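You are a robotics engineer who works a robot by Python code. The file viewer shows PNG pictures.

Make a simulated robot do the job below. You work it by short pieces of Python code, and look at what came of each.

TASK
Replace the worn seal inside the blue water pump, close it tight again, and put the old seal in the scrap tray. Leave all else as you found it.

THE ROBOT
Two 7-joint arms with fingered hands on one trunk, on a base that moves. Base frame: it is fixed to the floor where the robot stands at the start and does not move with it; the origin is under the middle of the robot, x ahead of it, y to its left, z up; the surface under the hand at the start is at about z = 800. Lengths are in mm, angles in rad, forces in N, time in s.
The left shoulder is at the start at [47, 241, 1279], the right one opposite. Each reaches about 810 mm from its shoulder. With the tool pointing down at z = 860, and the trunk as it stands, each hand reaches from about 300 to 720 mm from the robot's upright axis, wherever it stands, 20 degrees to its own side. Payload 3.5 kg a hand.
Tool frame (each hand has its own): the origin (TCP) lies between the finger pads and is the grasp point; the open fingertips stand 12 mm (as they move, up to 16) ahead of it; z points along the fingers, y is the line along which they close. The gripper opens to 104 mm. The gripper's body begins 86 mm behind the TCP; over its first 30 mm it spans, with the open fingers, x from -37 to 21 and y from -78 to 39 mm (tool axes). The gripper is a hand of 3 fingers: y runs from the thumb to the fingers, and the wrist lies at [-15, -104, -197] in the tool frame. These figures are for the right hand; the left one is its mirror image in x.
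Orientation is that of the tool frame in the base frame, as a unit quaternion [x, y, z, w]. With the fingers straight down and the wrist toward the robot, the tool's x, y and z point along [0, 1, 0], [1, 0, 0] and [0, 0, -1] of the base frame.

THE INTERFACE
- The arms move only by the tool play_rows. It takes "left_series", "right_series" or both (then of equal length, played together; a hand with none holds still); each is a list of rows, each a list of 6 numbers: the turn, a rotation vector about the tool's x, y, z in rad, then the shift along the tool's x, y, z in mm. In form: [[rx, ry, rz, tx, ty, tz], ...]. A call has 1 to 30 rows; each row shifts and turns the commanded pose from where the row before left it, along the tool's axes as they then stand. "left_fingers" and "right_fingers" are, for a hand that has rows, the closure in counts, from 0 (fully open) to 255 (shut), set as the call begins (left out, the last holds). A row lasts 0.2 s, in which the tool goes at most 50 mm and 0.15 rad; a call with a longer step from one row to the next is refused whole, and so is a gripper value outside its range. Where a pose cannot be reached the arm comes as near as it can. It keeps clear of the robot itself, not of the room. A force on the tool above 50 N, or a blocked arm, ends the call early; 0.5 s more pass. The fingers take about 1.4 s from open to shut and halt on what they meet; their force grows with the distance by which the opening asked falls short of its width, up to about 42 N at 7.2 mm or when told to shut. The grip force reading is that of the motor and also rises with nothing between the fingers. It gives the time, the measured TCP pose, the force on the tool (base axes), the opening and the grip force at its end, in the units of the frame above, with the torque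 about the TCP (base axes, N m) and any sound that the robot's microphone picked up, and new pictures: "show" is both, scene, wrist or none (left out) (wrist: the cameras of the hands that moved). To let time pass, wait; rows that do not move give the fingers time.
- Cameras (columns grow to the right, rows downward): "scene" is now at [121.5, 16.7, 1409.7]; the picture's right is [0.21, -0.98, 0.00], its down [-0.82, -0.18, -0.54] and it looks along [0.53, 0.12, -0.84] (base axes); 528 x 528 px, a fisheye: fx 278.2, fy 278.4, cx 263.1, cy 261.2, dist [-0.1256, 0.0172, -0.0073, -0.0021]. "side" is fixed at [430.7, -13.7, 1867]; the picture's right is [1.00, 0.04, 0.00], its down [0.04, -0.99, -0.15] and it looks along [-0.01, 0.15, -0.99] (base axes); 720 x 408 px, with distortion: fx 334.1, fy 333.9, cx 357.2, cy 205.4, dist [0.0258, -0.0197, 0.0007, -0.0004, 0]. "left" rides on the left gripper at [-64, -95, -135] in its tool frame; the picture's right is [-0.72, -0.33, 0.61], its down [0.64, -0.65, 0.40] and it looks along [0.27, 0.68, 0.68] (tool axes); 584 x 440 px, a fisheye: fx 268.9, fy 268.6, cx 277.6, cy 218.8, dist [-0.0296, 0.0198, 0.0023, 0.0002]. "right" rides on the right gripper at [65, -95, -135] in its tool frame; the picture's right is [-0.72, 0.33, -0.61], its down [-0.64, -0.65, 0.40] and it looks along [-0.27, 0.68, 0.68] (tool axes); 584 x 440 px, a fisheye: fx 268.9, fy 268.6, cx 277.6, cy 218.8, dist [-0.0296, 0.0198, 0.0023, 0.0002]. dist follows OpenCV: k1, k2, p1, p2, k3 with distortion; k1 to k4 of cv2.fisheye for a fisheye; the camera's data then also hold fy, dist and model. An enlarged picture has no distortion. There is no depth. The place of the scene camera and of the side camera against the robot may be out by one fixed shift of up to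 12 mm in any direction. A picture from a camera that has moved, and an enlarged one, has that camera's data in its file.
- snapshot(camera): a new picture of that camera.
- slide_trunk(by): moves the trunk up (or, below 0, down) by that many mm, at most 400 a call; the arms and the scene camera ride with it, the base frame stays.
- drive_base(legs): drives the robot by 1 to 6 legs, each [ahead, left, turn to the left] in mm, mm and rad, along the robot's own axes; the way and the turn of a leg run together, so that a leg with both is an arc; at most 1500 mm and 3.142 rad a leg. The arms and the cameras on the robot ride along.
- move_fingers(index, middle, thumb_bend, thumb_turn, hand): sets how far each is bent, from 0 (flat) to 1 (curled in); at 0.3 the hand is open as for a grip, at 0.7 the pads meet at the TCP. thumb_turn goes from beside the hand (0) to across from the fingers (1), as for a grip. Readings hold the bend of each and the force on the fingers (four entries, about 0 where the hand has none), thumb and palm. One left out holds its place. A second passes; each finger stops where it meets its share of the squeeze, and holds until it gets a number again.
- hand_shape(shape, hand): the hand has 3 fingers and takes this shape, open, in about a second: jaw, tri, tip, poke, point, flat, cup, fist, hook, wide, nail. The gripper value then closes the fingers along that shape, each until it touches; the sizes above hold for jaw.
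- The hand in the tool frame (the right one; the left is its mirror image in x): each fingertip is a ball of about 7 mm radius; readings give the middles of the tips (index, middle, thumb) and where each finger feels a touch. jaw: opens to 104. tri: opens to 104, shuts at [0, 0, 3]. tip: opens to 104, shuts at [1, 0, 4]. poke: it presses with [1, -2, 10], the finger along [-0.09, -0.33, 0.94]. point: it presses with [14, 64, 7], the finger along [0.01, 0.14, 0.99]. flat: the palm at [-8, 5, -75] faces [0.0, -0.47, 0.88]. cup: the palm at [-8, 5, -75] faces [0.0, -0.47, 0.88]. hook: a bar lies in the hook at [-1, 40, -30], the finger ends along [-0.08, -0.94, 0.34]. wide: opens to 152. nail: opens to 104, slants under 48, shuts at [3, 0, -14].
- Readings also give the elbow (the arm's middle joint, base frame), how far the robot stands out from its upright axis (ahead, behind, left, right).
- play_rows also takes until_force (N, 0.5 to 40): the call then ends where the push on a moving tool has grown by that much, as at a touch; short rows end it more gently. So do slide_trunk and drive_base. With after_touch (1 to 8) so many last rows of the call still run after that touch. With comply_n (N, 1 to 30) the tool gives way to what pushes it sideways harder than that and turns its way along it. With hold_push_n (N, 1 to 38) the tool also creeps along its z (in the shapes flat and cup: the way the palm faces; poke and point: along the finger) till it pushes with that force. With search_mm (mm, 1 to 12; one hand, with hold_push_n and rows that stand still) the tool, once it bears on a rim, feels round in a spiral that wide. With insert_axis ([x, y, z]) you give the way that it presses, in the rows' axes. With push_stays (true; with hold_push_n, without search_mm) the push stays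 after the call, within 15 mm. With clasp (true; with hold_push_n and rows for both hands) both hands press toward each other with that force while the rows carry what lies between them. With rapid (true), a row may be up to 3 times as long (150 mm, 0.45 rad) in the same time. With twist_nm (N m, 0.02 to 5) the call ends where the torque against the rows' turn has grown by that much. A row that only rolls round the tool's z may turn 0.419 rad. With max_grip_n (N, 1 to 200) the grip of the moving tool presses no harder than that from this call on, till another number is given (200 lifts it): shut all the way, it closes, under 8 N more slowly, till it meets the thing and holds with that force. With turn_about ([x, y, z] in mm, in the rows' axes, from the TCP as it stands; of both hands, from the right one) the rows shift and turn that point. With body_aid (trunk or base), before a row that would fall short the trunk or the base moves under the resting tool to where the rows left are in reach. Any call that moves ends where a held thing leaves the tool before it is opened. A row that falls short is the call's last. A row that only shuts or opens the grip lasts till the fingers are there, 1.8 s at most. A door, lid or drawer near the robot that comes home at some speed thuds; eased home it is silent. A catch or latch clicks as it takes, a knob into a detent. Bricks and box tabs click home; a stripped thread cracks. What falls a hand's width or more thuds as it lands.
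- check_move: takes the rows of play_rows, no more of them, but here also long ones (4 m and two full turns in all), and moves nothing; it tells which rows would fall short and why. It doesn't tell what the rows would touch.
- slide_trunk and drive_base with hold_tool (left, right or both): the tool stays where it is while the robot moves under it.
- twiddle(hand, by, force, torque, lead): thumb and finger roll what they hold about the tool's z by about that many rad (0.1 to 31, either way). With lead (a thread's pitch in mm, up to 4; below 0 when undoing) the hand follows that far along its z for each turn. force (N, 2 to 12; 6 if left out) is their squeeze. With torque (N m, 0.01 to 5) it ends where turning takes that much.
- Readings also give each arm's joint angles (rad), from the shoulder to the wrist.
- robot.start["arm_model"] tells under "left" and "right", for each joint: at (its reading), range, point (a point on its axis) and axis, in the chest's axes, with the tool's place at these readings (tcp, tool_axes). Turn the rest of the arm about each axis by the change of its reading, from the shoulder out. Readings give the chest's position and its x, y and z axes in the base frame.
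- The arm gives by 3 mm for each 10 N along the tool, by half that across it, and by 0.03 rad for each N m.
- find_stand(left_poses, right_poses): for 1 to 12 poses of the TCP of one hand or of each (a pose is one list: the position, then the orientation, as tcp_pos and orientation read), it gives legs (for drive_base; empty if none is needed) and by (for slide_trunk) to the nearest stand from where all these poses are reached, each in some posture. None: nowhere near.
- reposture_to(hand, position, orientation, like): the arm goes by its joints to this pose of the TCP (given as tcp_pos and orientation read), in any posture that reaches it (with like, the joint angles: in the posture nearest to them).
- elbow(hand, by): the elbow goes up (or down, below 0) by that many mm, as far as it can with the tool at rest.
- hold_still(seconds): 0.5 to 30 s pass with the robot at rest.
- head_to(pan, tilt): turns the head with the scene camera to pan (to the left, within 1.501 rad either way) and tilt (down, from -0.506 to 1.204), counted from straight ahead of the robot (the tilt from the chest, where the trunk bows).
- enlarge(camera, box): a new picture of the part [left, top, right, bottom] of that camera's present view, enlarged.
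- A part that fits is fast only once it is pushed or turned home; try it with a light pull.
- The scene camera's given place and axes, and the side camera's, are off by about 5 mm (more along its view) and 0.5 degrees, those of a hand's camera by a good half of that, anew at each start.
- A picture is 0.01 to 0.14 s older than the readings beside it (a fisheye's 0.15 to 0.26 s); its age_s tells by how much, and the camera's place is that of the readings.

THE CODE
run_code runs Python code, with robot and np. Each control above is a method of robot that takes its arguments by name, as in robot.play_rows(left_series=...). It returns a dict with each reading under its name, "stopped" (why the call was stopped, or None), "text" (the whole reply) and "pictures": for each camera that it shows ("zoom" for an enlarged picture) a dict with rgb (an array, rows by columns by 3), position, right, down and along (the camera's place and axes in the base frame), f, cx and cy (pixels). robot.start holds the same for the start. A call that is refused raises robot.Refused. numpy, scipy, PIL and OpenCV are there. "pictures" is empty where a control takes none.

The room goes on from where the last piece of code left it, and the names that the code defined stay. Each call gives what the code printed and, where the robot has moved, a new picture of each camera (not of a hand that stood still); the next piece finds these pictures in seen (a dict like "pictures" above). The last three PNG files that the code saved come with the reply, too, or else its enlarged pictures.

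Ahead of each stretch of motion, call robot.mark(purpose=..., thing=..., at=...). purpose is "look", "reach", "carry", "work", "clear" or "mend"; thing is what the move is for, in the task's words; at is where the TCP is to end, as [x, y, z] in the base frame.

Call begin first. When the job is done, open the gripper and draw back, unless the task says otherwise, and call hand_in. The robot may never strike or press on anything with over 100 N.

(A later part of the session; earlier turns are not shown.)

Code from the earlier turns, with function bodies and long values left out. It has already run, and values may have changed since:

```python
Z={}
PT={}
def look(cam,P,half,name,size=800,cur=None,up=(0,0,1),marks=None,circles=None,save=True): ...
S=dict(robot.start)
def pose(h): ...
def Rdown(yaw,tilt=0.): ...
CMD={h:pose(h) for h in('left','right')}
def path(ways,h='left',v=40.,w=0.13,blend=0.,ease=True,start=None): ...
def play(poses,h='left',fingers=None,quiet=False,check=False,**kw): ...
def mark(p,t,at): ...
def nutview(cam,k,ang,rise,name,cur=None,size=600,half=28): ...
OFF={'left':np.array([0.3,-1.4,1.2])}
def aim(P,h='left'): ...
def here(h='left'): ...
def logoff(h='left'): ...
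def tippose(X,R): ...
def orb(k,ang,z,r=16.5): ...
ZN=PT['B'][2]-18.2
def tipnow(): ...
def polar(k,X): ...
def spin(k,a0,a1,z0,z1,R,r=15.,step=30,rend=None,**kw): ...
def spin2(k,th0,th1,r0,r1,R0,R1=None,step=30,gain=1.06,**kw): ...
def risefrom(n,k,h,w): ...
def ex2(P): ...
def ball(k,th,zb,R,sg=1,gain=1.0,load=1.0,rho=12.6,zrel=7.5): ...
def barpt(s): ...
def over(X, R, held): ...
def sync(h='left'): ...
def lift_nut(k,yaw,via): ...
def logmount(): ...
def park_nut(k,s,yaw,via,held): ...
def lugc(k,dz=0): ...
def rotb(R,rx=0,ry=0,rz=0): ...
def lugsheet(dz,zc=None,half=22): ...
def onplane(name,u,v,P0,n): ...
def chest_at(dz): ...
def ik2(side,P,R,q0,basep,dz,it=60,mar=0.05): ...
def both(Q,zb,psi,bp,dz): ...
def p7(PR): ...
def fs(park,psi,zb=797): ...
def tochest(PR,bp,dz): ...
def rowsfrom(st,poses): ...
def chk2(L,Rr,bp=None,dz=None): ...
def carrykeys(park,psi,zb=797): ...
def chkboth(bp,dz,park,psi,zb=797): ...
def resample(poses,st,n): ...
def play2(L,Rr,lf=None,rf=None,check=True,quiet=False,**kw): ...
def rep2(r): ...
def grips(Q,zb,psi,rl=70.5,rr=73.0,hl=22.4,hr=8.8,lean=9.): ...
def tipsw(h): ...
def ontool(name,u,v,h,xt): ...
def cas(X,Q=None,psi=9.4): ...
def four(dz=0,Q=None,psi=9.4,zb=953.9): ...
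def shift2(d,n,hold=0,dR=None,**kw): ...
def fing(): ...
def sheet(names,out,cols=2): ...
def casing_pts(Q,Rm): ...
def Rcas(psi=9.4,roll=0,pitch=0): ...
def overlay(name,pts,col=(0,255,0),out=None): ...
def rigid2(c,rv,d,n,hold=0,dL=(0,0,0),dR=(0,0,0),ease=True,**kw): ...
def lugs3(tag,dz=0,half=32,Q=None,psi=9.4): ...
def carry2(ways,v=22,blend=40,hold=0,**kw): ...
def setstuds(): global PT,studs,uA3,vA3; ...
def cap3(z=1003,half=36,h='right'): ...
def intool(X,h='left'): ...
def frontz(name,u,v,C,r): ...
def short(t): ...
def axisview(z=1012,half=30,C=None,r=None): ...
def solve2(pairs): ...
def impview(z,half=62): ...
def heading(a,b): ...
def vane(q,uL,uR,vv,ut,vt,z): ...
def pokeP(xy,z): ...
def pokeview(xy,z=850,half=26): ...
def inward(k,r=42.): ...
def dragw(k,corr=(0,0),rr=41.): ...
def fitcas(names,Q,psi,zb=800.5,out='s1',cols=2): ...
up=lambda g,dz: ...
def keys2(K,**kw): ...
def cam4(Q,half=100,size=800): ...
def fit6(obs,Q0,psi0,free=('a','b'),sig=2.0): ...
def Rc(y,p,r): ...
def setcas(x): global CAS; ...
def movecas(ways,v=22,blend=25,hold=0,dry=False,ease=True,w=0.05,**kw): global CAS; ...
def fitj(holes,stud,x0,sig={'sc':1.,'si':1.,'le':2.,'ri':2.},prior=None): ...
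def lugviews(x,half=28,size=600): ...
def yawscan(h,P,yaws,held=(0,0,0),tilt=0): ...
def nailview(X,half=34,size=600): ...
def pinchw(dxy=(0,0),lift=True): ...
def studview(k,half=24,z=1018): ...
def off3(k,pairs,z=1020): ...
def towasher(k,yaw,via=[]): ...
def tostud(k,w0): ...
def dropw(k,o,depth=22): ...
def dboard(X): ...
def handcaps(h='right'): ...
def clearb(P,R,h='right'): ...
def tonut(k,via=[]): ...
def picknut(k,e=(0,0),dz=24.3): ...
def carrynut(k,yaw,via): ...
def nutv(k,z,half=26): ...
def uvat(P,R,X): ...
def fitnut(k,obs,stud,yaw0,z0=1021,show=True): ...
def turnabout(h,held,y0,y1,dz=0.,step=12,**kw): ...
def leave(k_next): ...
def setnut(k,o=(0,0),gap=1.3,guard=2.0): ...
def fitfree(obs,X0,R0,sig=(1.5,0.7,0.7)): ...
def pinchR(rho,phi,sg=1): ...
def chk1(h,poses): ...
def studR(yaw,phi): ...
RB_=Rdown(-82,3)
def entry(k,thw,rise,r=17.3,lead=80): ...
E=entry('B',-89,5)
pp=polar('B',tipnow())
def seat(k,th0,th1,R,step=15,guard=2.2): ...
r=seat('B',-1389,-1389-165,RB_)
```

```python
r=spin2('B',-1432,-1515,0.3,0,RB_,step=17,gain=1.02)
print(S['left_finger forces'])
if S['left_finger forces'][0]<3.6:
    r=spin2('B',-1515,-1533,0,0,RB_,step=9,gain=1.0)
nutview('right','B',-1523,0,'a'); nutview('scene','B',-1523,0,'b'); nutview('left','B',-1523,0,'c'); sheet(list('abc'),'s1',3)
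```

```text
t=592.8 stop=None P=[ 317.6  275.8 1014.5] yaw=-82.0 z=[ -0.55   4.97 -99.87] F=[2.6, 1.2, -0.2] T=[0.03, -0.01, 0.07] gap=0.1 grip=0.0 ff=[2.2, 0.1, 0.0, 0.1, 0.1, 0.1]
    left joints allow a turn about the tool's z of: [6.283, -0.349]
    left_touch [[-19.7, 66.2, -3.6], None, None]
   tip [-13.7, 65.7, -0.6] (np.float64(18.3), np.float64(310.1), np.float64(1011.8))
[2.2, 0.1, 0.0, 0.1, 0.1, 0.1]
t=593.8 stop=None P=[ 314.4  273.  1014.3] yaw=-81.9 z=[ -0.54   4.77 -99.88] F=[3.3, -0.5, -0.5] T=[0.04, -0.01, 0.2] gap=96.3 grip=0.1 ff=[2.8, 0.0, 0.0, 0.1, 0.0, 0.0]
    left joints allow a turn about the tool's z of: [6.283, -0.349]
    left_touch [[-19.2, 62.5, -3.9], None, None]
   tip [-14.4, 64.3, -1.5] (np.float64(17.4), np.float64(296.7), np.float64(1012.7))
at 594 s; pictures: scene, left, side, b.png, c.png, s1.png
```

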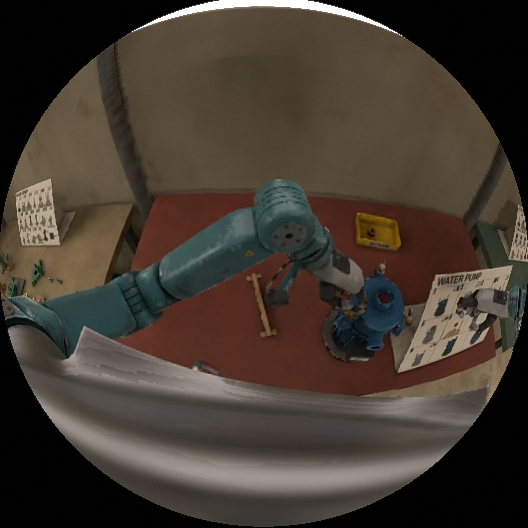

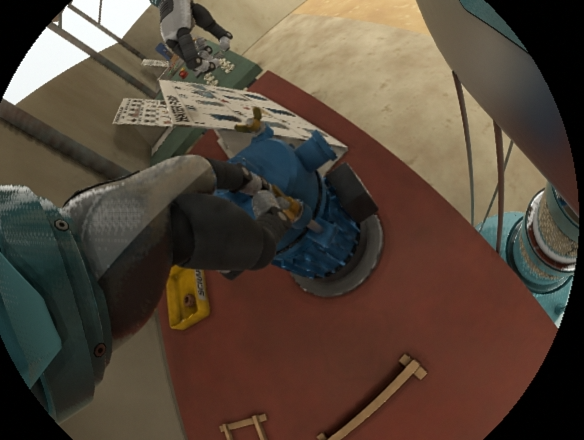

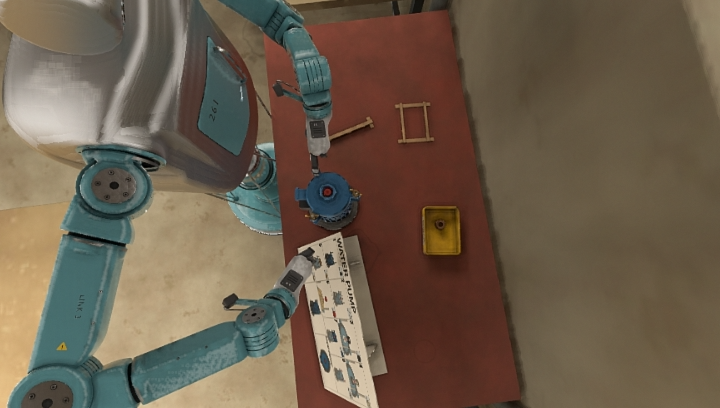

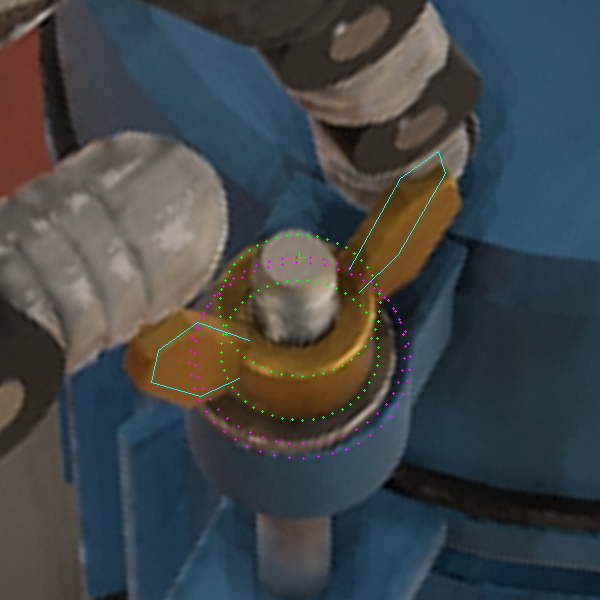

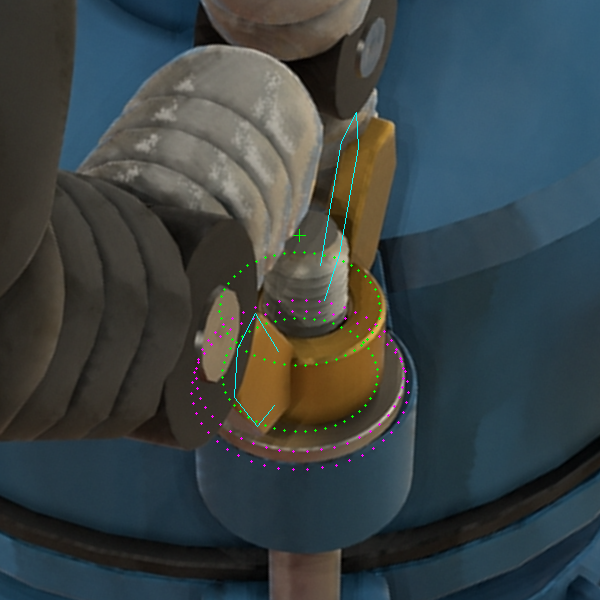

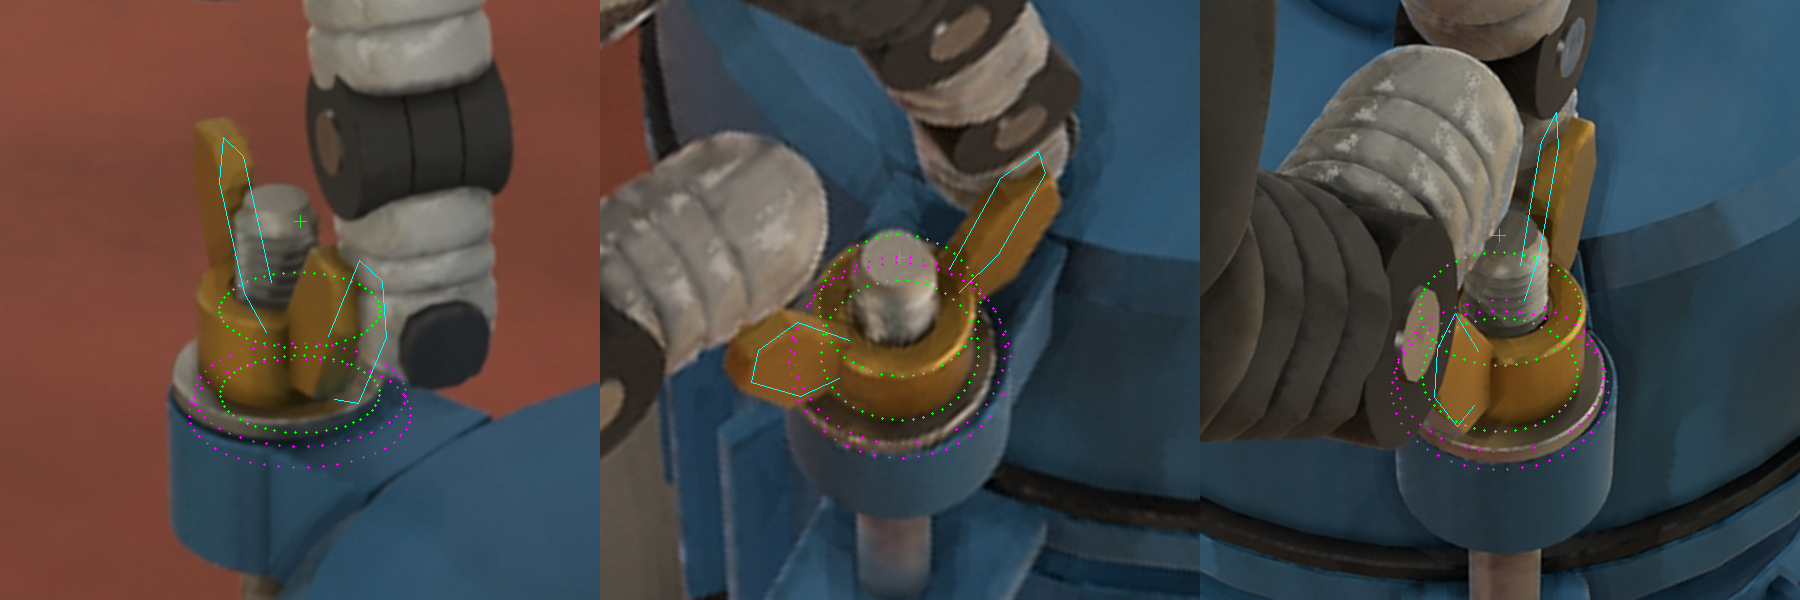

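```python
print(CMD['left'][0],pose('left')[0])
OFF['left']=np.array([0.8,-0.3,1.5])
r=spin2('B',-1533,-1547,0,0,RB_,step=7,gain=1.0)
nutview('right','B',-1529,0,'a'); nutview('scene','B',-1529,0,'b'); nutview('left','B',-1529,0,'c'); sheet(list('abc'),'s1',3)
```

```text
[ 313.23  274.36 1012.42] [ 314.4  273.  1014.3]
t=594.6 stop=None P=[ 310.2  272.4 1014.8] yaw=-81.7 z=[ -0.52   4.37 -99.9 ] F=[3.3, -1.3, 1.4] T=[-0.05, 0.0, 0.25] gap=0.0 grip=0.1 ff=[3.5, 0.0, 0.0, 0.0, 0.1, 0.0]
    left joints allow a turn about the tool's z of: [6.283, -0.349]
    left_touch [[-17.5, 60.8, -4.3], None, None]
   tip [-13.0, 62.9, 0.4] (np.float64(15.3), np.float64(288.8), np.float64(1011.6))
at 595 s; pictures: scene, left, side, b.png, c.png, s1.png
```

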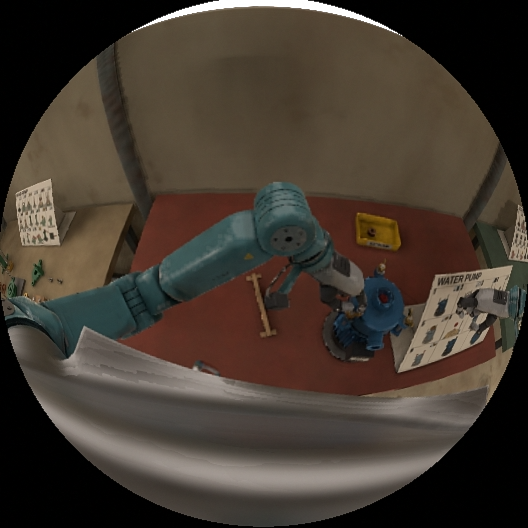

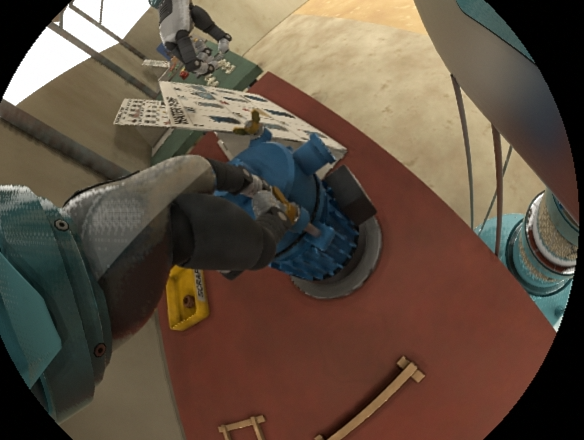

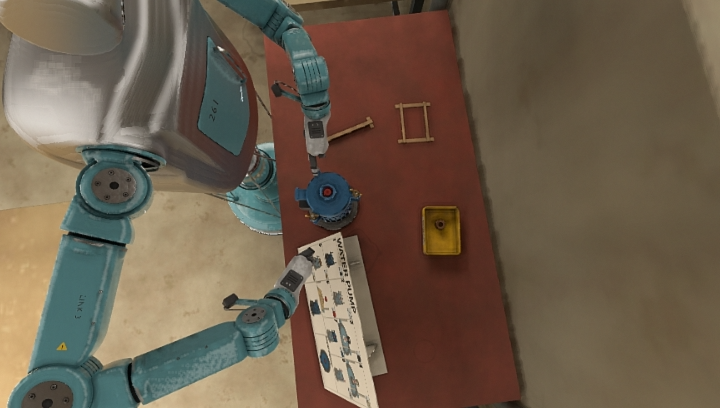

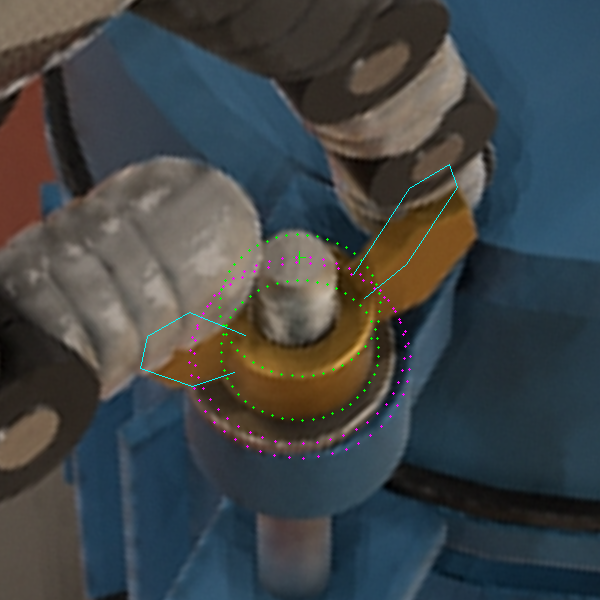

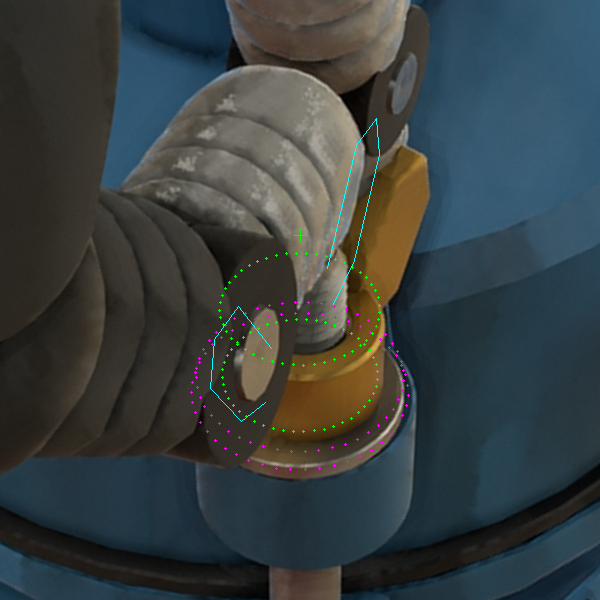

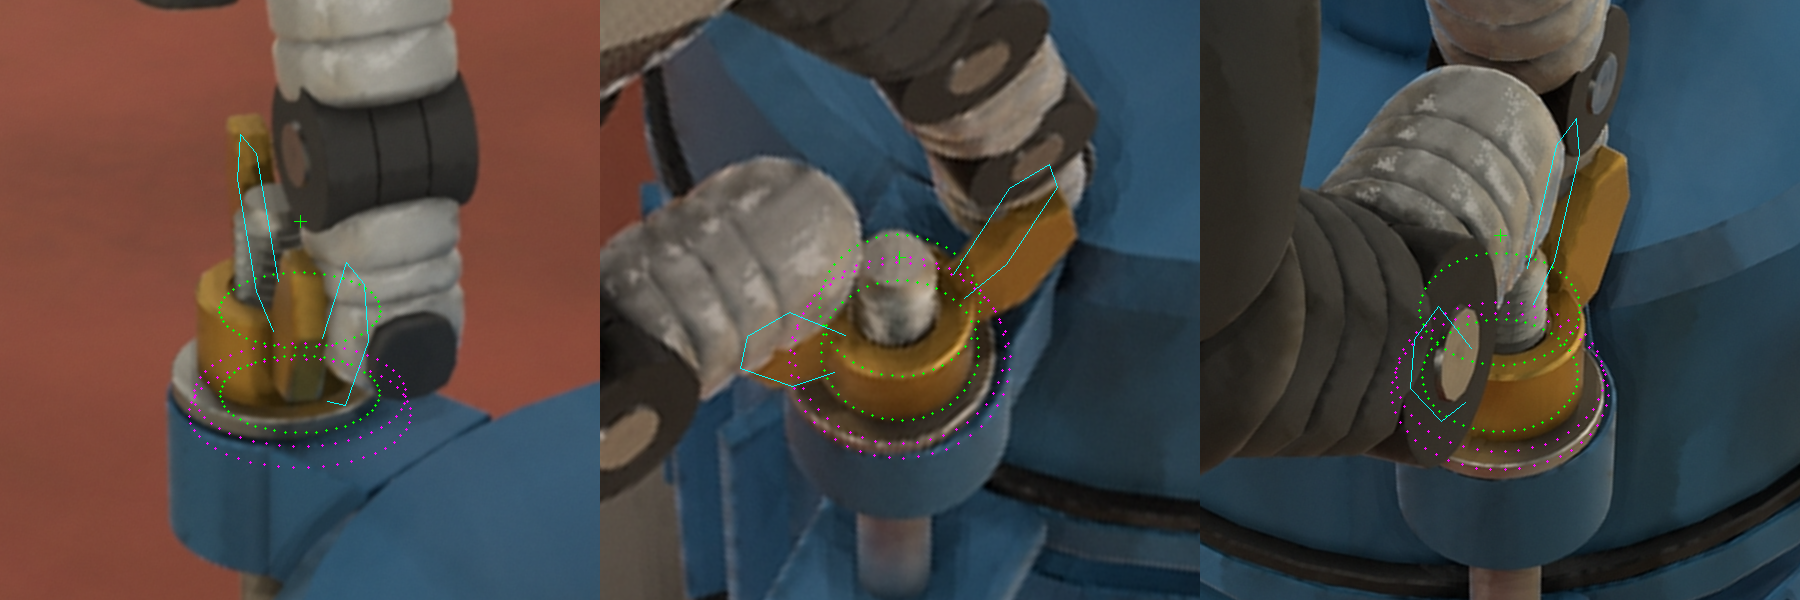

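```python
th=-1547
for i in range(5):
    r=spin2('B',th,th-24,0,0,RB_,step=12,gain=1.0); th-=24
    if r.get('stopped') or S['left_finger forces'][0]>4.3: break
print(th)
nutview('right','B',th,0,'a'); nutview('scene','B',th,0,'b'); nutview('left','B',th,0,'c'); sheet(list('abc'),'s1',3)
```

```text
t=595.5 stop=None P=[ 305.6  272.1 1013.8] yaw=-81.5 z=[ -0.3    3.99 -99.92] F=[4.0, -1.4, -0.4] T=[-0.05, 0.02, 0.28] gap=0.0 grip=0.0 ff=[4.6, 0.1, 0.1, 0.0, 0.0, 0.0]
    left joints allow a turn about the tool's z of: [4.538, -0.349]
    left_touch [[-17.7, 58.9, -4.1], None, None]
   tip [-13.0, 62.9, 0.4] (np.float64(14.9), np.float64(272.3), np.float64(1010.9))
-1571
at 595 s; pictures: scene, left, side, b.png, c.png, s1.png
```

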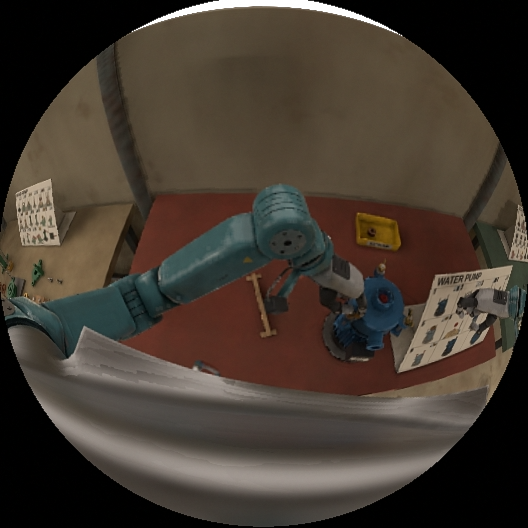

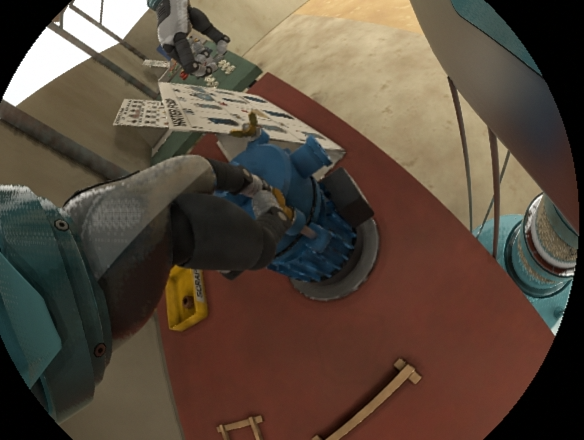

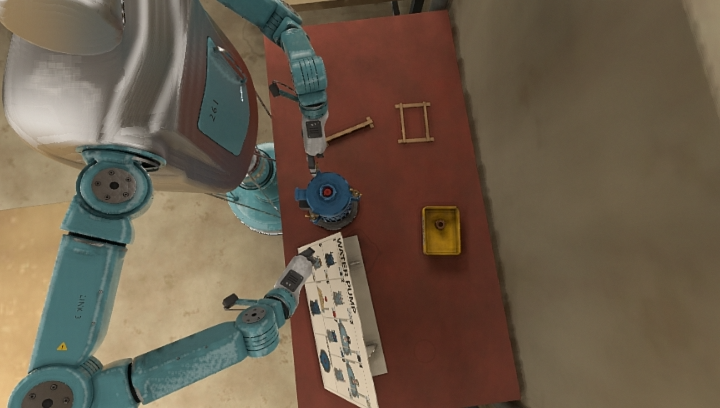

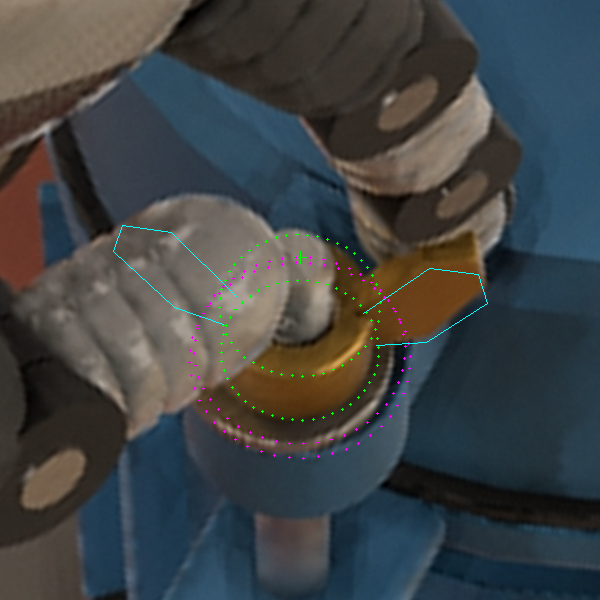

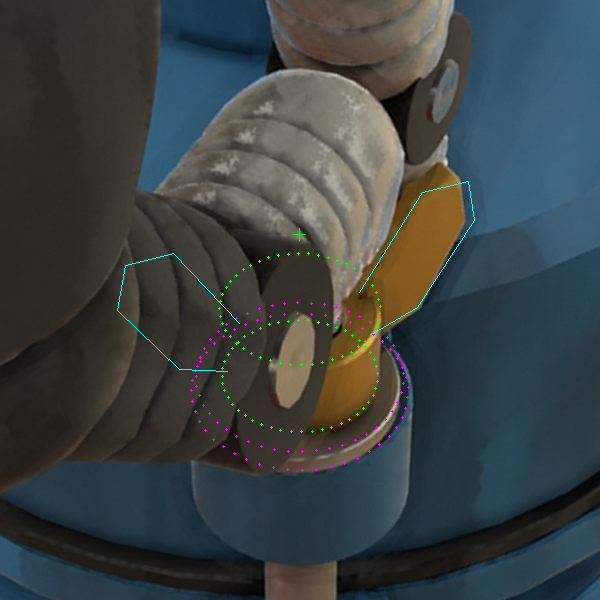

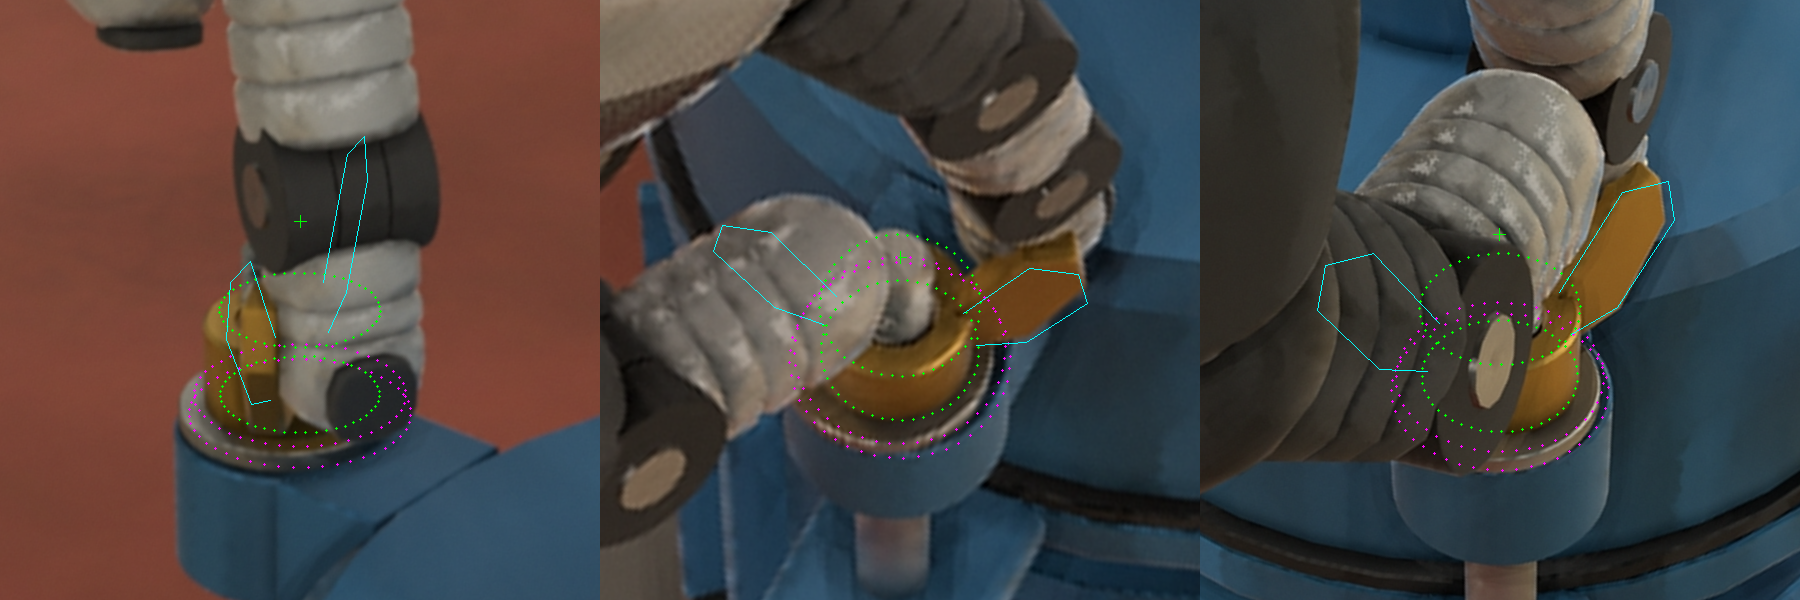

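```python
nutview('right','A',-22,4.7,'a'); nutview('scene','A',-22,4.7,'b'); nutview('right','C',10,4.9,'c'); nutview('scene','C',10,4.9,'d'); sheet(list('abcd'),'s1',2)
```

```text
at 595 s; pictures: c.png, d.png, s1.png
```

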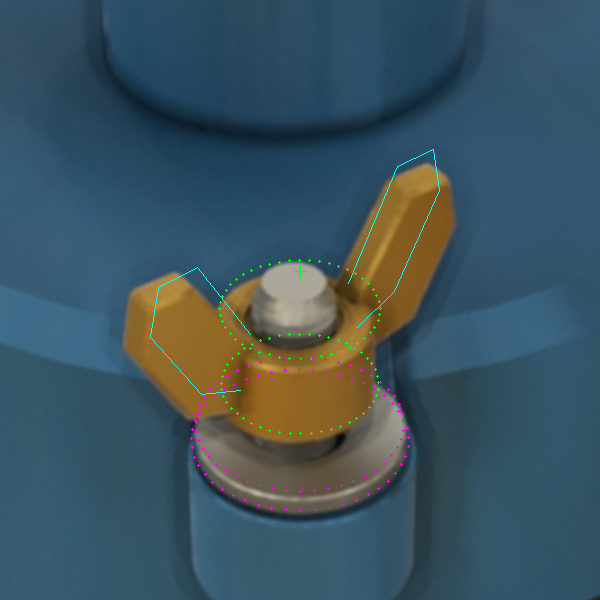

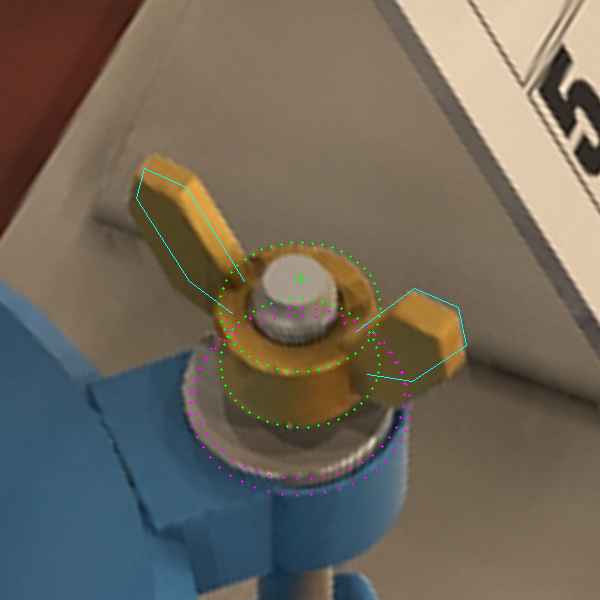

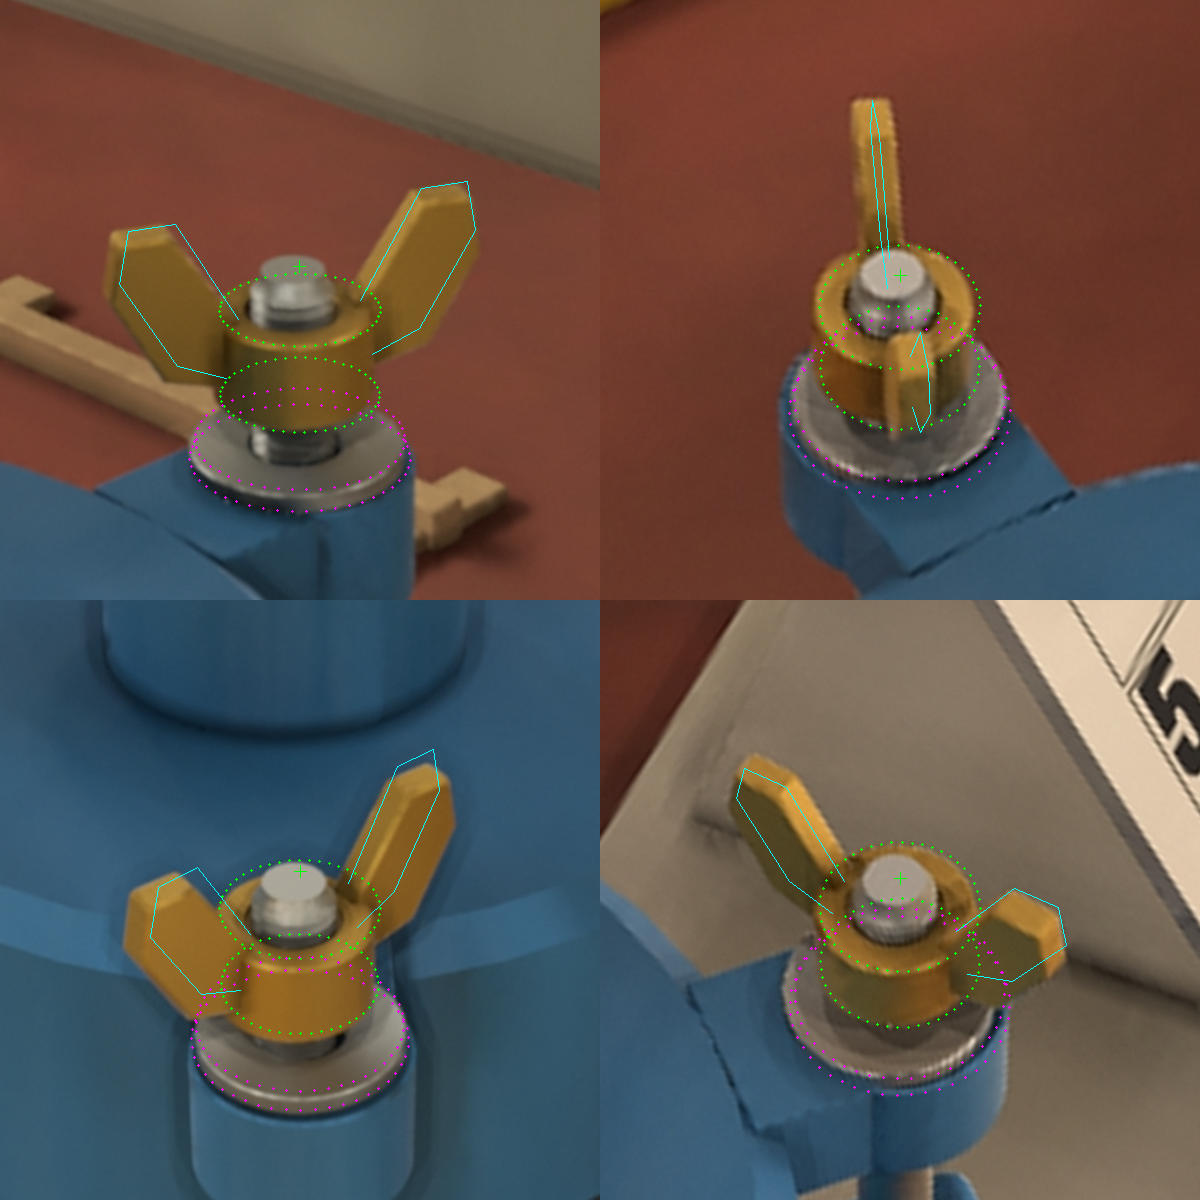

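```python
RA_=Rdown(-75,3); RC_=Rdown(-62,4)
def leave(k,th,R,up=36):
    a=np.radians(th+62); X=np.array([PT[k][0]+18*np.cos(a),PT[k][1]+18*np.sin(a),ZN+11])
    return [tippose(X,R),tippose(X+[0,0,up+6],R)]
def goentry(ways,k,thw,rise,R):
    E=entry(k,thw,rise); w=ways[1:]+[tippose(E+[0,0,42],R),tippose(E,R)]
    ps=[ways[0]]+path(w,'left',v=26,w=0.1,blend=12,start=ways[0]); c=chk1('left',ps); print(len(ps),c); assert c=='OK'
    mark('reach','wing nut',ps[-1][0]); r=play(ps,'left')
    d=pose('left')[0]-CMD['left'][0]; pp=polar(k,tipnow()); print('meas-cmd',d,'OFF',OFF['left'],pp,E)
    ok=not r.get('stopped') and 14.3<pp[0]<20.5 and abs(pp[2]-E[2])<3.5 and S['left_finger forces'][0]<1
    if ok: OFF['left']=0.5*(OFF['left']+d)
    return ok
OFF['left']=np.array([0.6,-0.3,1.5])
ok=goentry(leave('B',-120,RB_),'A',158,4.7,RA_)
if ok:
    mark('work','wing nut',CMD['left'][0])
    r=spin2('A',158+45,158-700,4.7,2.3,RA_,step=25.5,gain=1.04)
nutview('right','A',-542,2.3,'a'); nutview('scene','A',-542,2.3,'b'); nutview('left','A',-542,2.3,'c'); sheet(list('abc'),'s1',3)
```

```text
10 OK
t=597.8 stop=None P=[ 400.4  207.8 1015.8] yaw=-75.3 z=[ -1.38   4.46 -99.89] F=[-0.3, -0.1, 0.8] T=[-0.02, -0.03, 0.03] gap=0.0 grip=0.2 ff=[0.1, 0.0, 0.0, 0.0, 0.0, 0.0]
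    left joints allow a turn about the tool's z of: [1.222, -0.175]
meas-cmd [ 0.28 -2.51  2.18] OFF [ 0.6 -0.3  1.5] (np.float64(19.6), np.float64(238.7), np.float64(1013.1)) [ 403.43  145.83 1011.44]
t=604.3 stop=None P=[ 397.1  219.1 1015.4] yaw=-74.9 z=[ -1.12   3.89 -99.92] F=[1.3, -2.1, -0.3] T=[0.02, -0.01, 0.12] gap=0.0 grip=0.0 ff=[2.3, 0.0, 0.0, 0.1, 0.0, 0.1]
    left joints allow a turn about the tool's z of: [1.222, -0.175]
    left_touch [[-14.8, 62.3, -10.4], None, None]
   tip [-16.2, 69.4, -3.8] (np.float64(18.2), np.float64(224.2), np.float64(1016.4))
at 605 s; pictures: scene, left, side, b.png, c.png, s1.png
```

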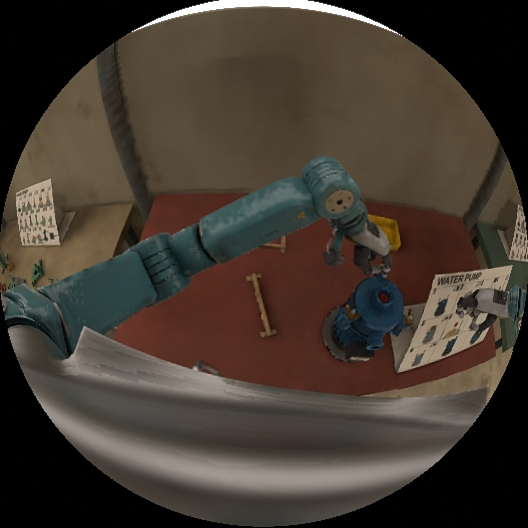

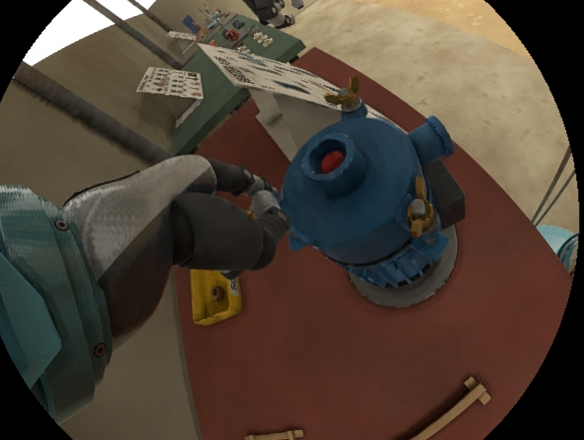

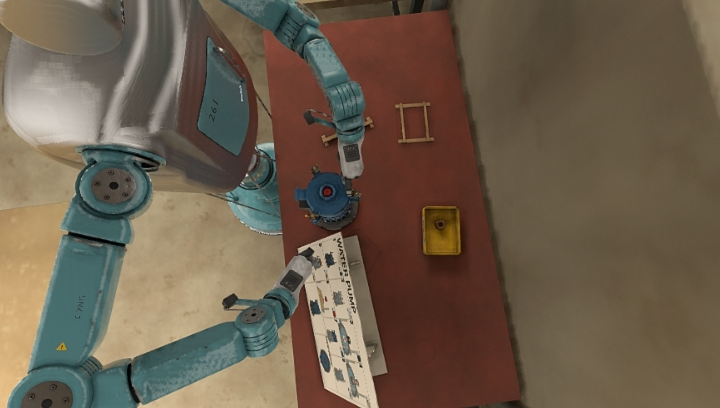

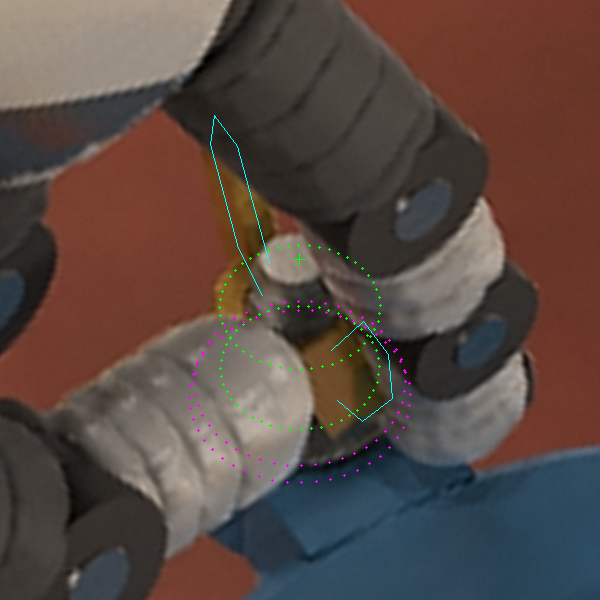

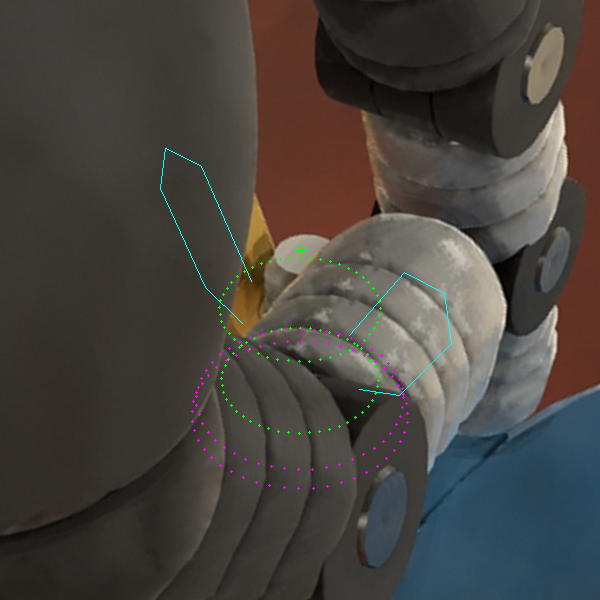

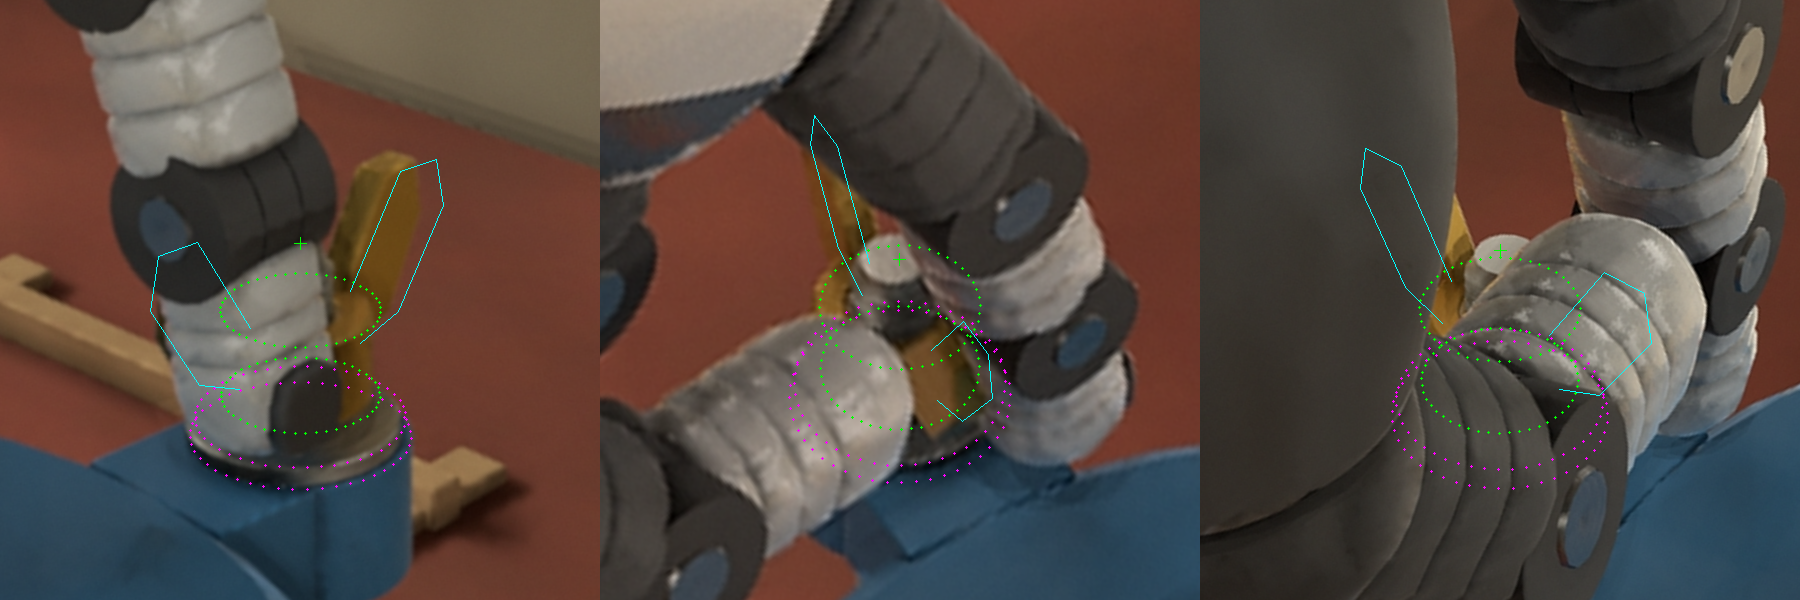

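```python
print(pose('left')[0]-CMD['left'][0],OFF['left'])
OFF['left'][2]=3.0
r=spin2('A',-542,-542-760,2.3,0.3,RA_,step=25.5,gain=1.04)
print(pose('left')[0]-CMD['left'][0])
nutview('right','A',-1302,0.3,'a'); nutview('scene','A',-1302,0.3,'b'); nutview('left','A',-1302,0.3,'c'); sheet(list('abc'),'s1',3)
```

```text
[ 1.04 -2.06  4.51] [ 0.44 -1.4   1.84]
t=611.9 stop=None P=[ 394.8  226.6 1011.7] yaw=-75.2 z=[ -0.94   4.11 -99.91] F=[0.3, -3.9, 1.0] T=[-0.06, 0.0, 0.02] gap=0.0 grip=0.1 ff=[3.4, 0.0, 0.0, 0.1, 0.0, 0.0]
    left joints allow a turn about the tool's z of: [1.396, -0.175]
    left_touch [[-13.9, 62.6, -9.4], None, None]
   tip [-16.6, 68.6, -2.9] (np.float64(16.9), np.float64(195.5), np.float64(1011.7))
[ 0.05 -3.87  2.28]
at 613 s; pictures: scene, left, side, b.png, c.png, s1.png
```

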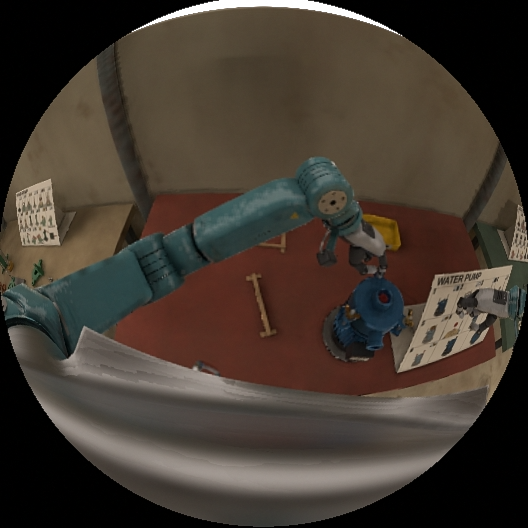

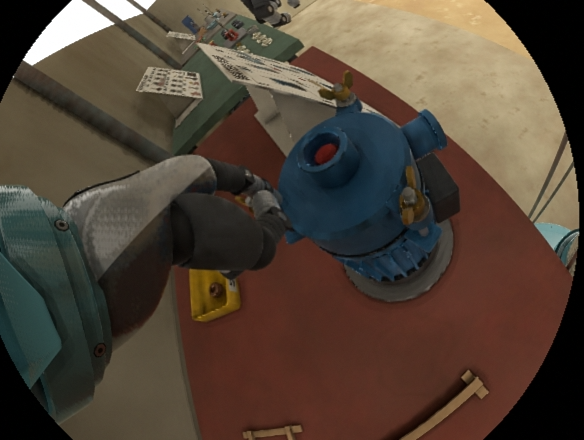

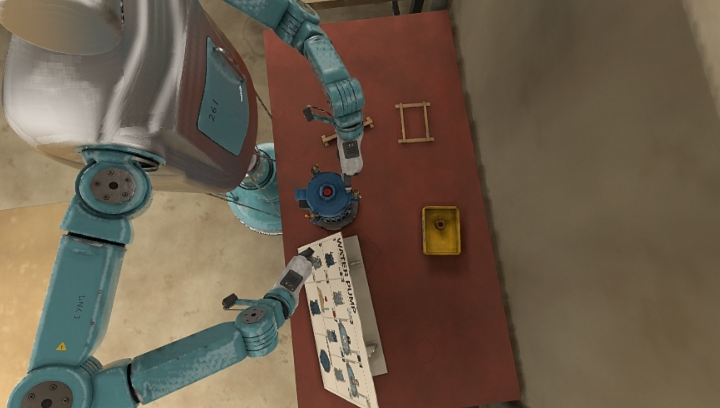

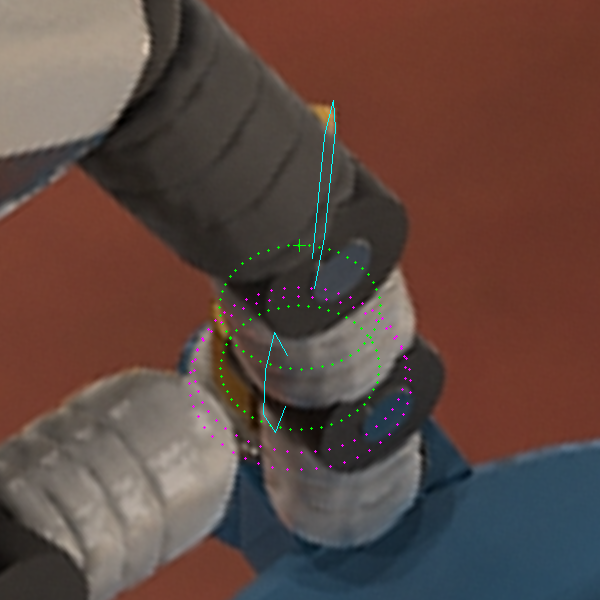

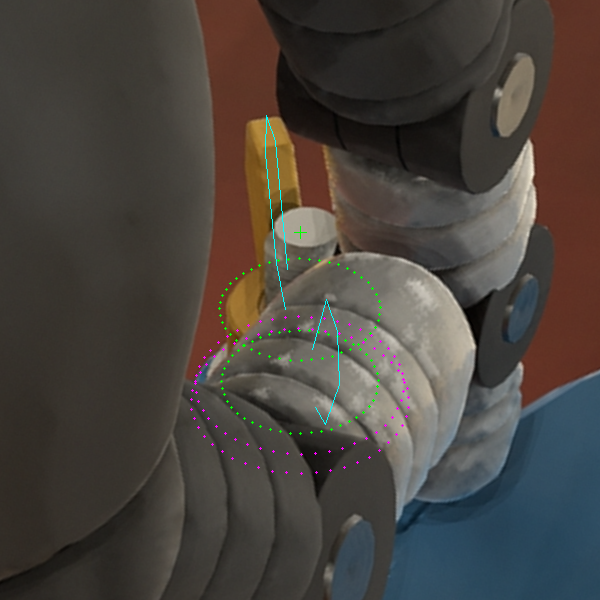

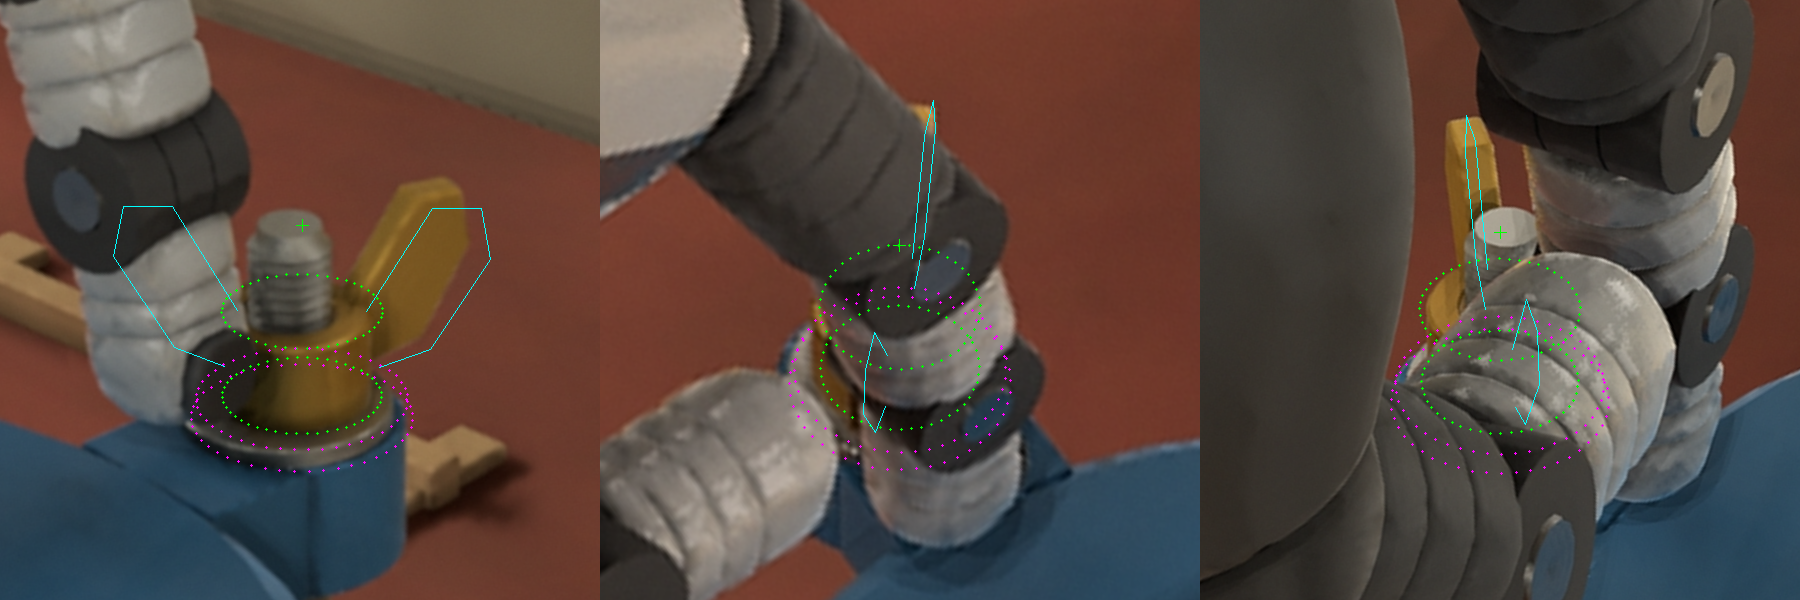

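```python
look('right',[*PT['A'][:2],1008],16,'a',size=800); look('right',[*PT['B'][:2],1008],16,'b',size=800); look('left',[*PT['B'][:2],1008],16,'c',size=800); look('right',[*PT['C'][:2],1008],16,'d',size=800)
sheet(list('abcd'),'s1',2)
for n in 'abcd': print(Z[n]['along'])
```

```text
[ 0.58  0.67 -0.46]
[ 0.29  0.84 -0.46]
[-0.03 -0.48 -0.88]
[ 0.4   0.67 -0.62]
at 613 s; pictures: c.png, d.png, s1.png
```

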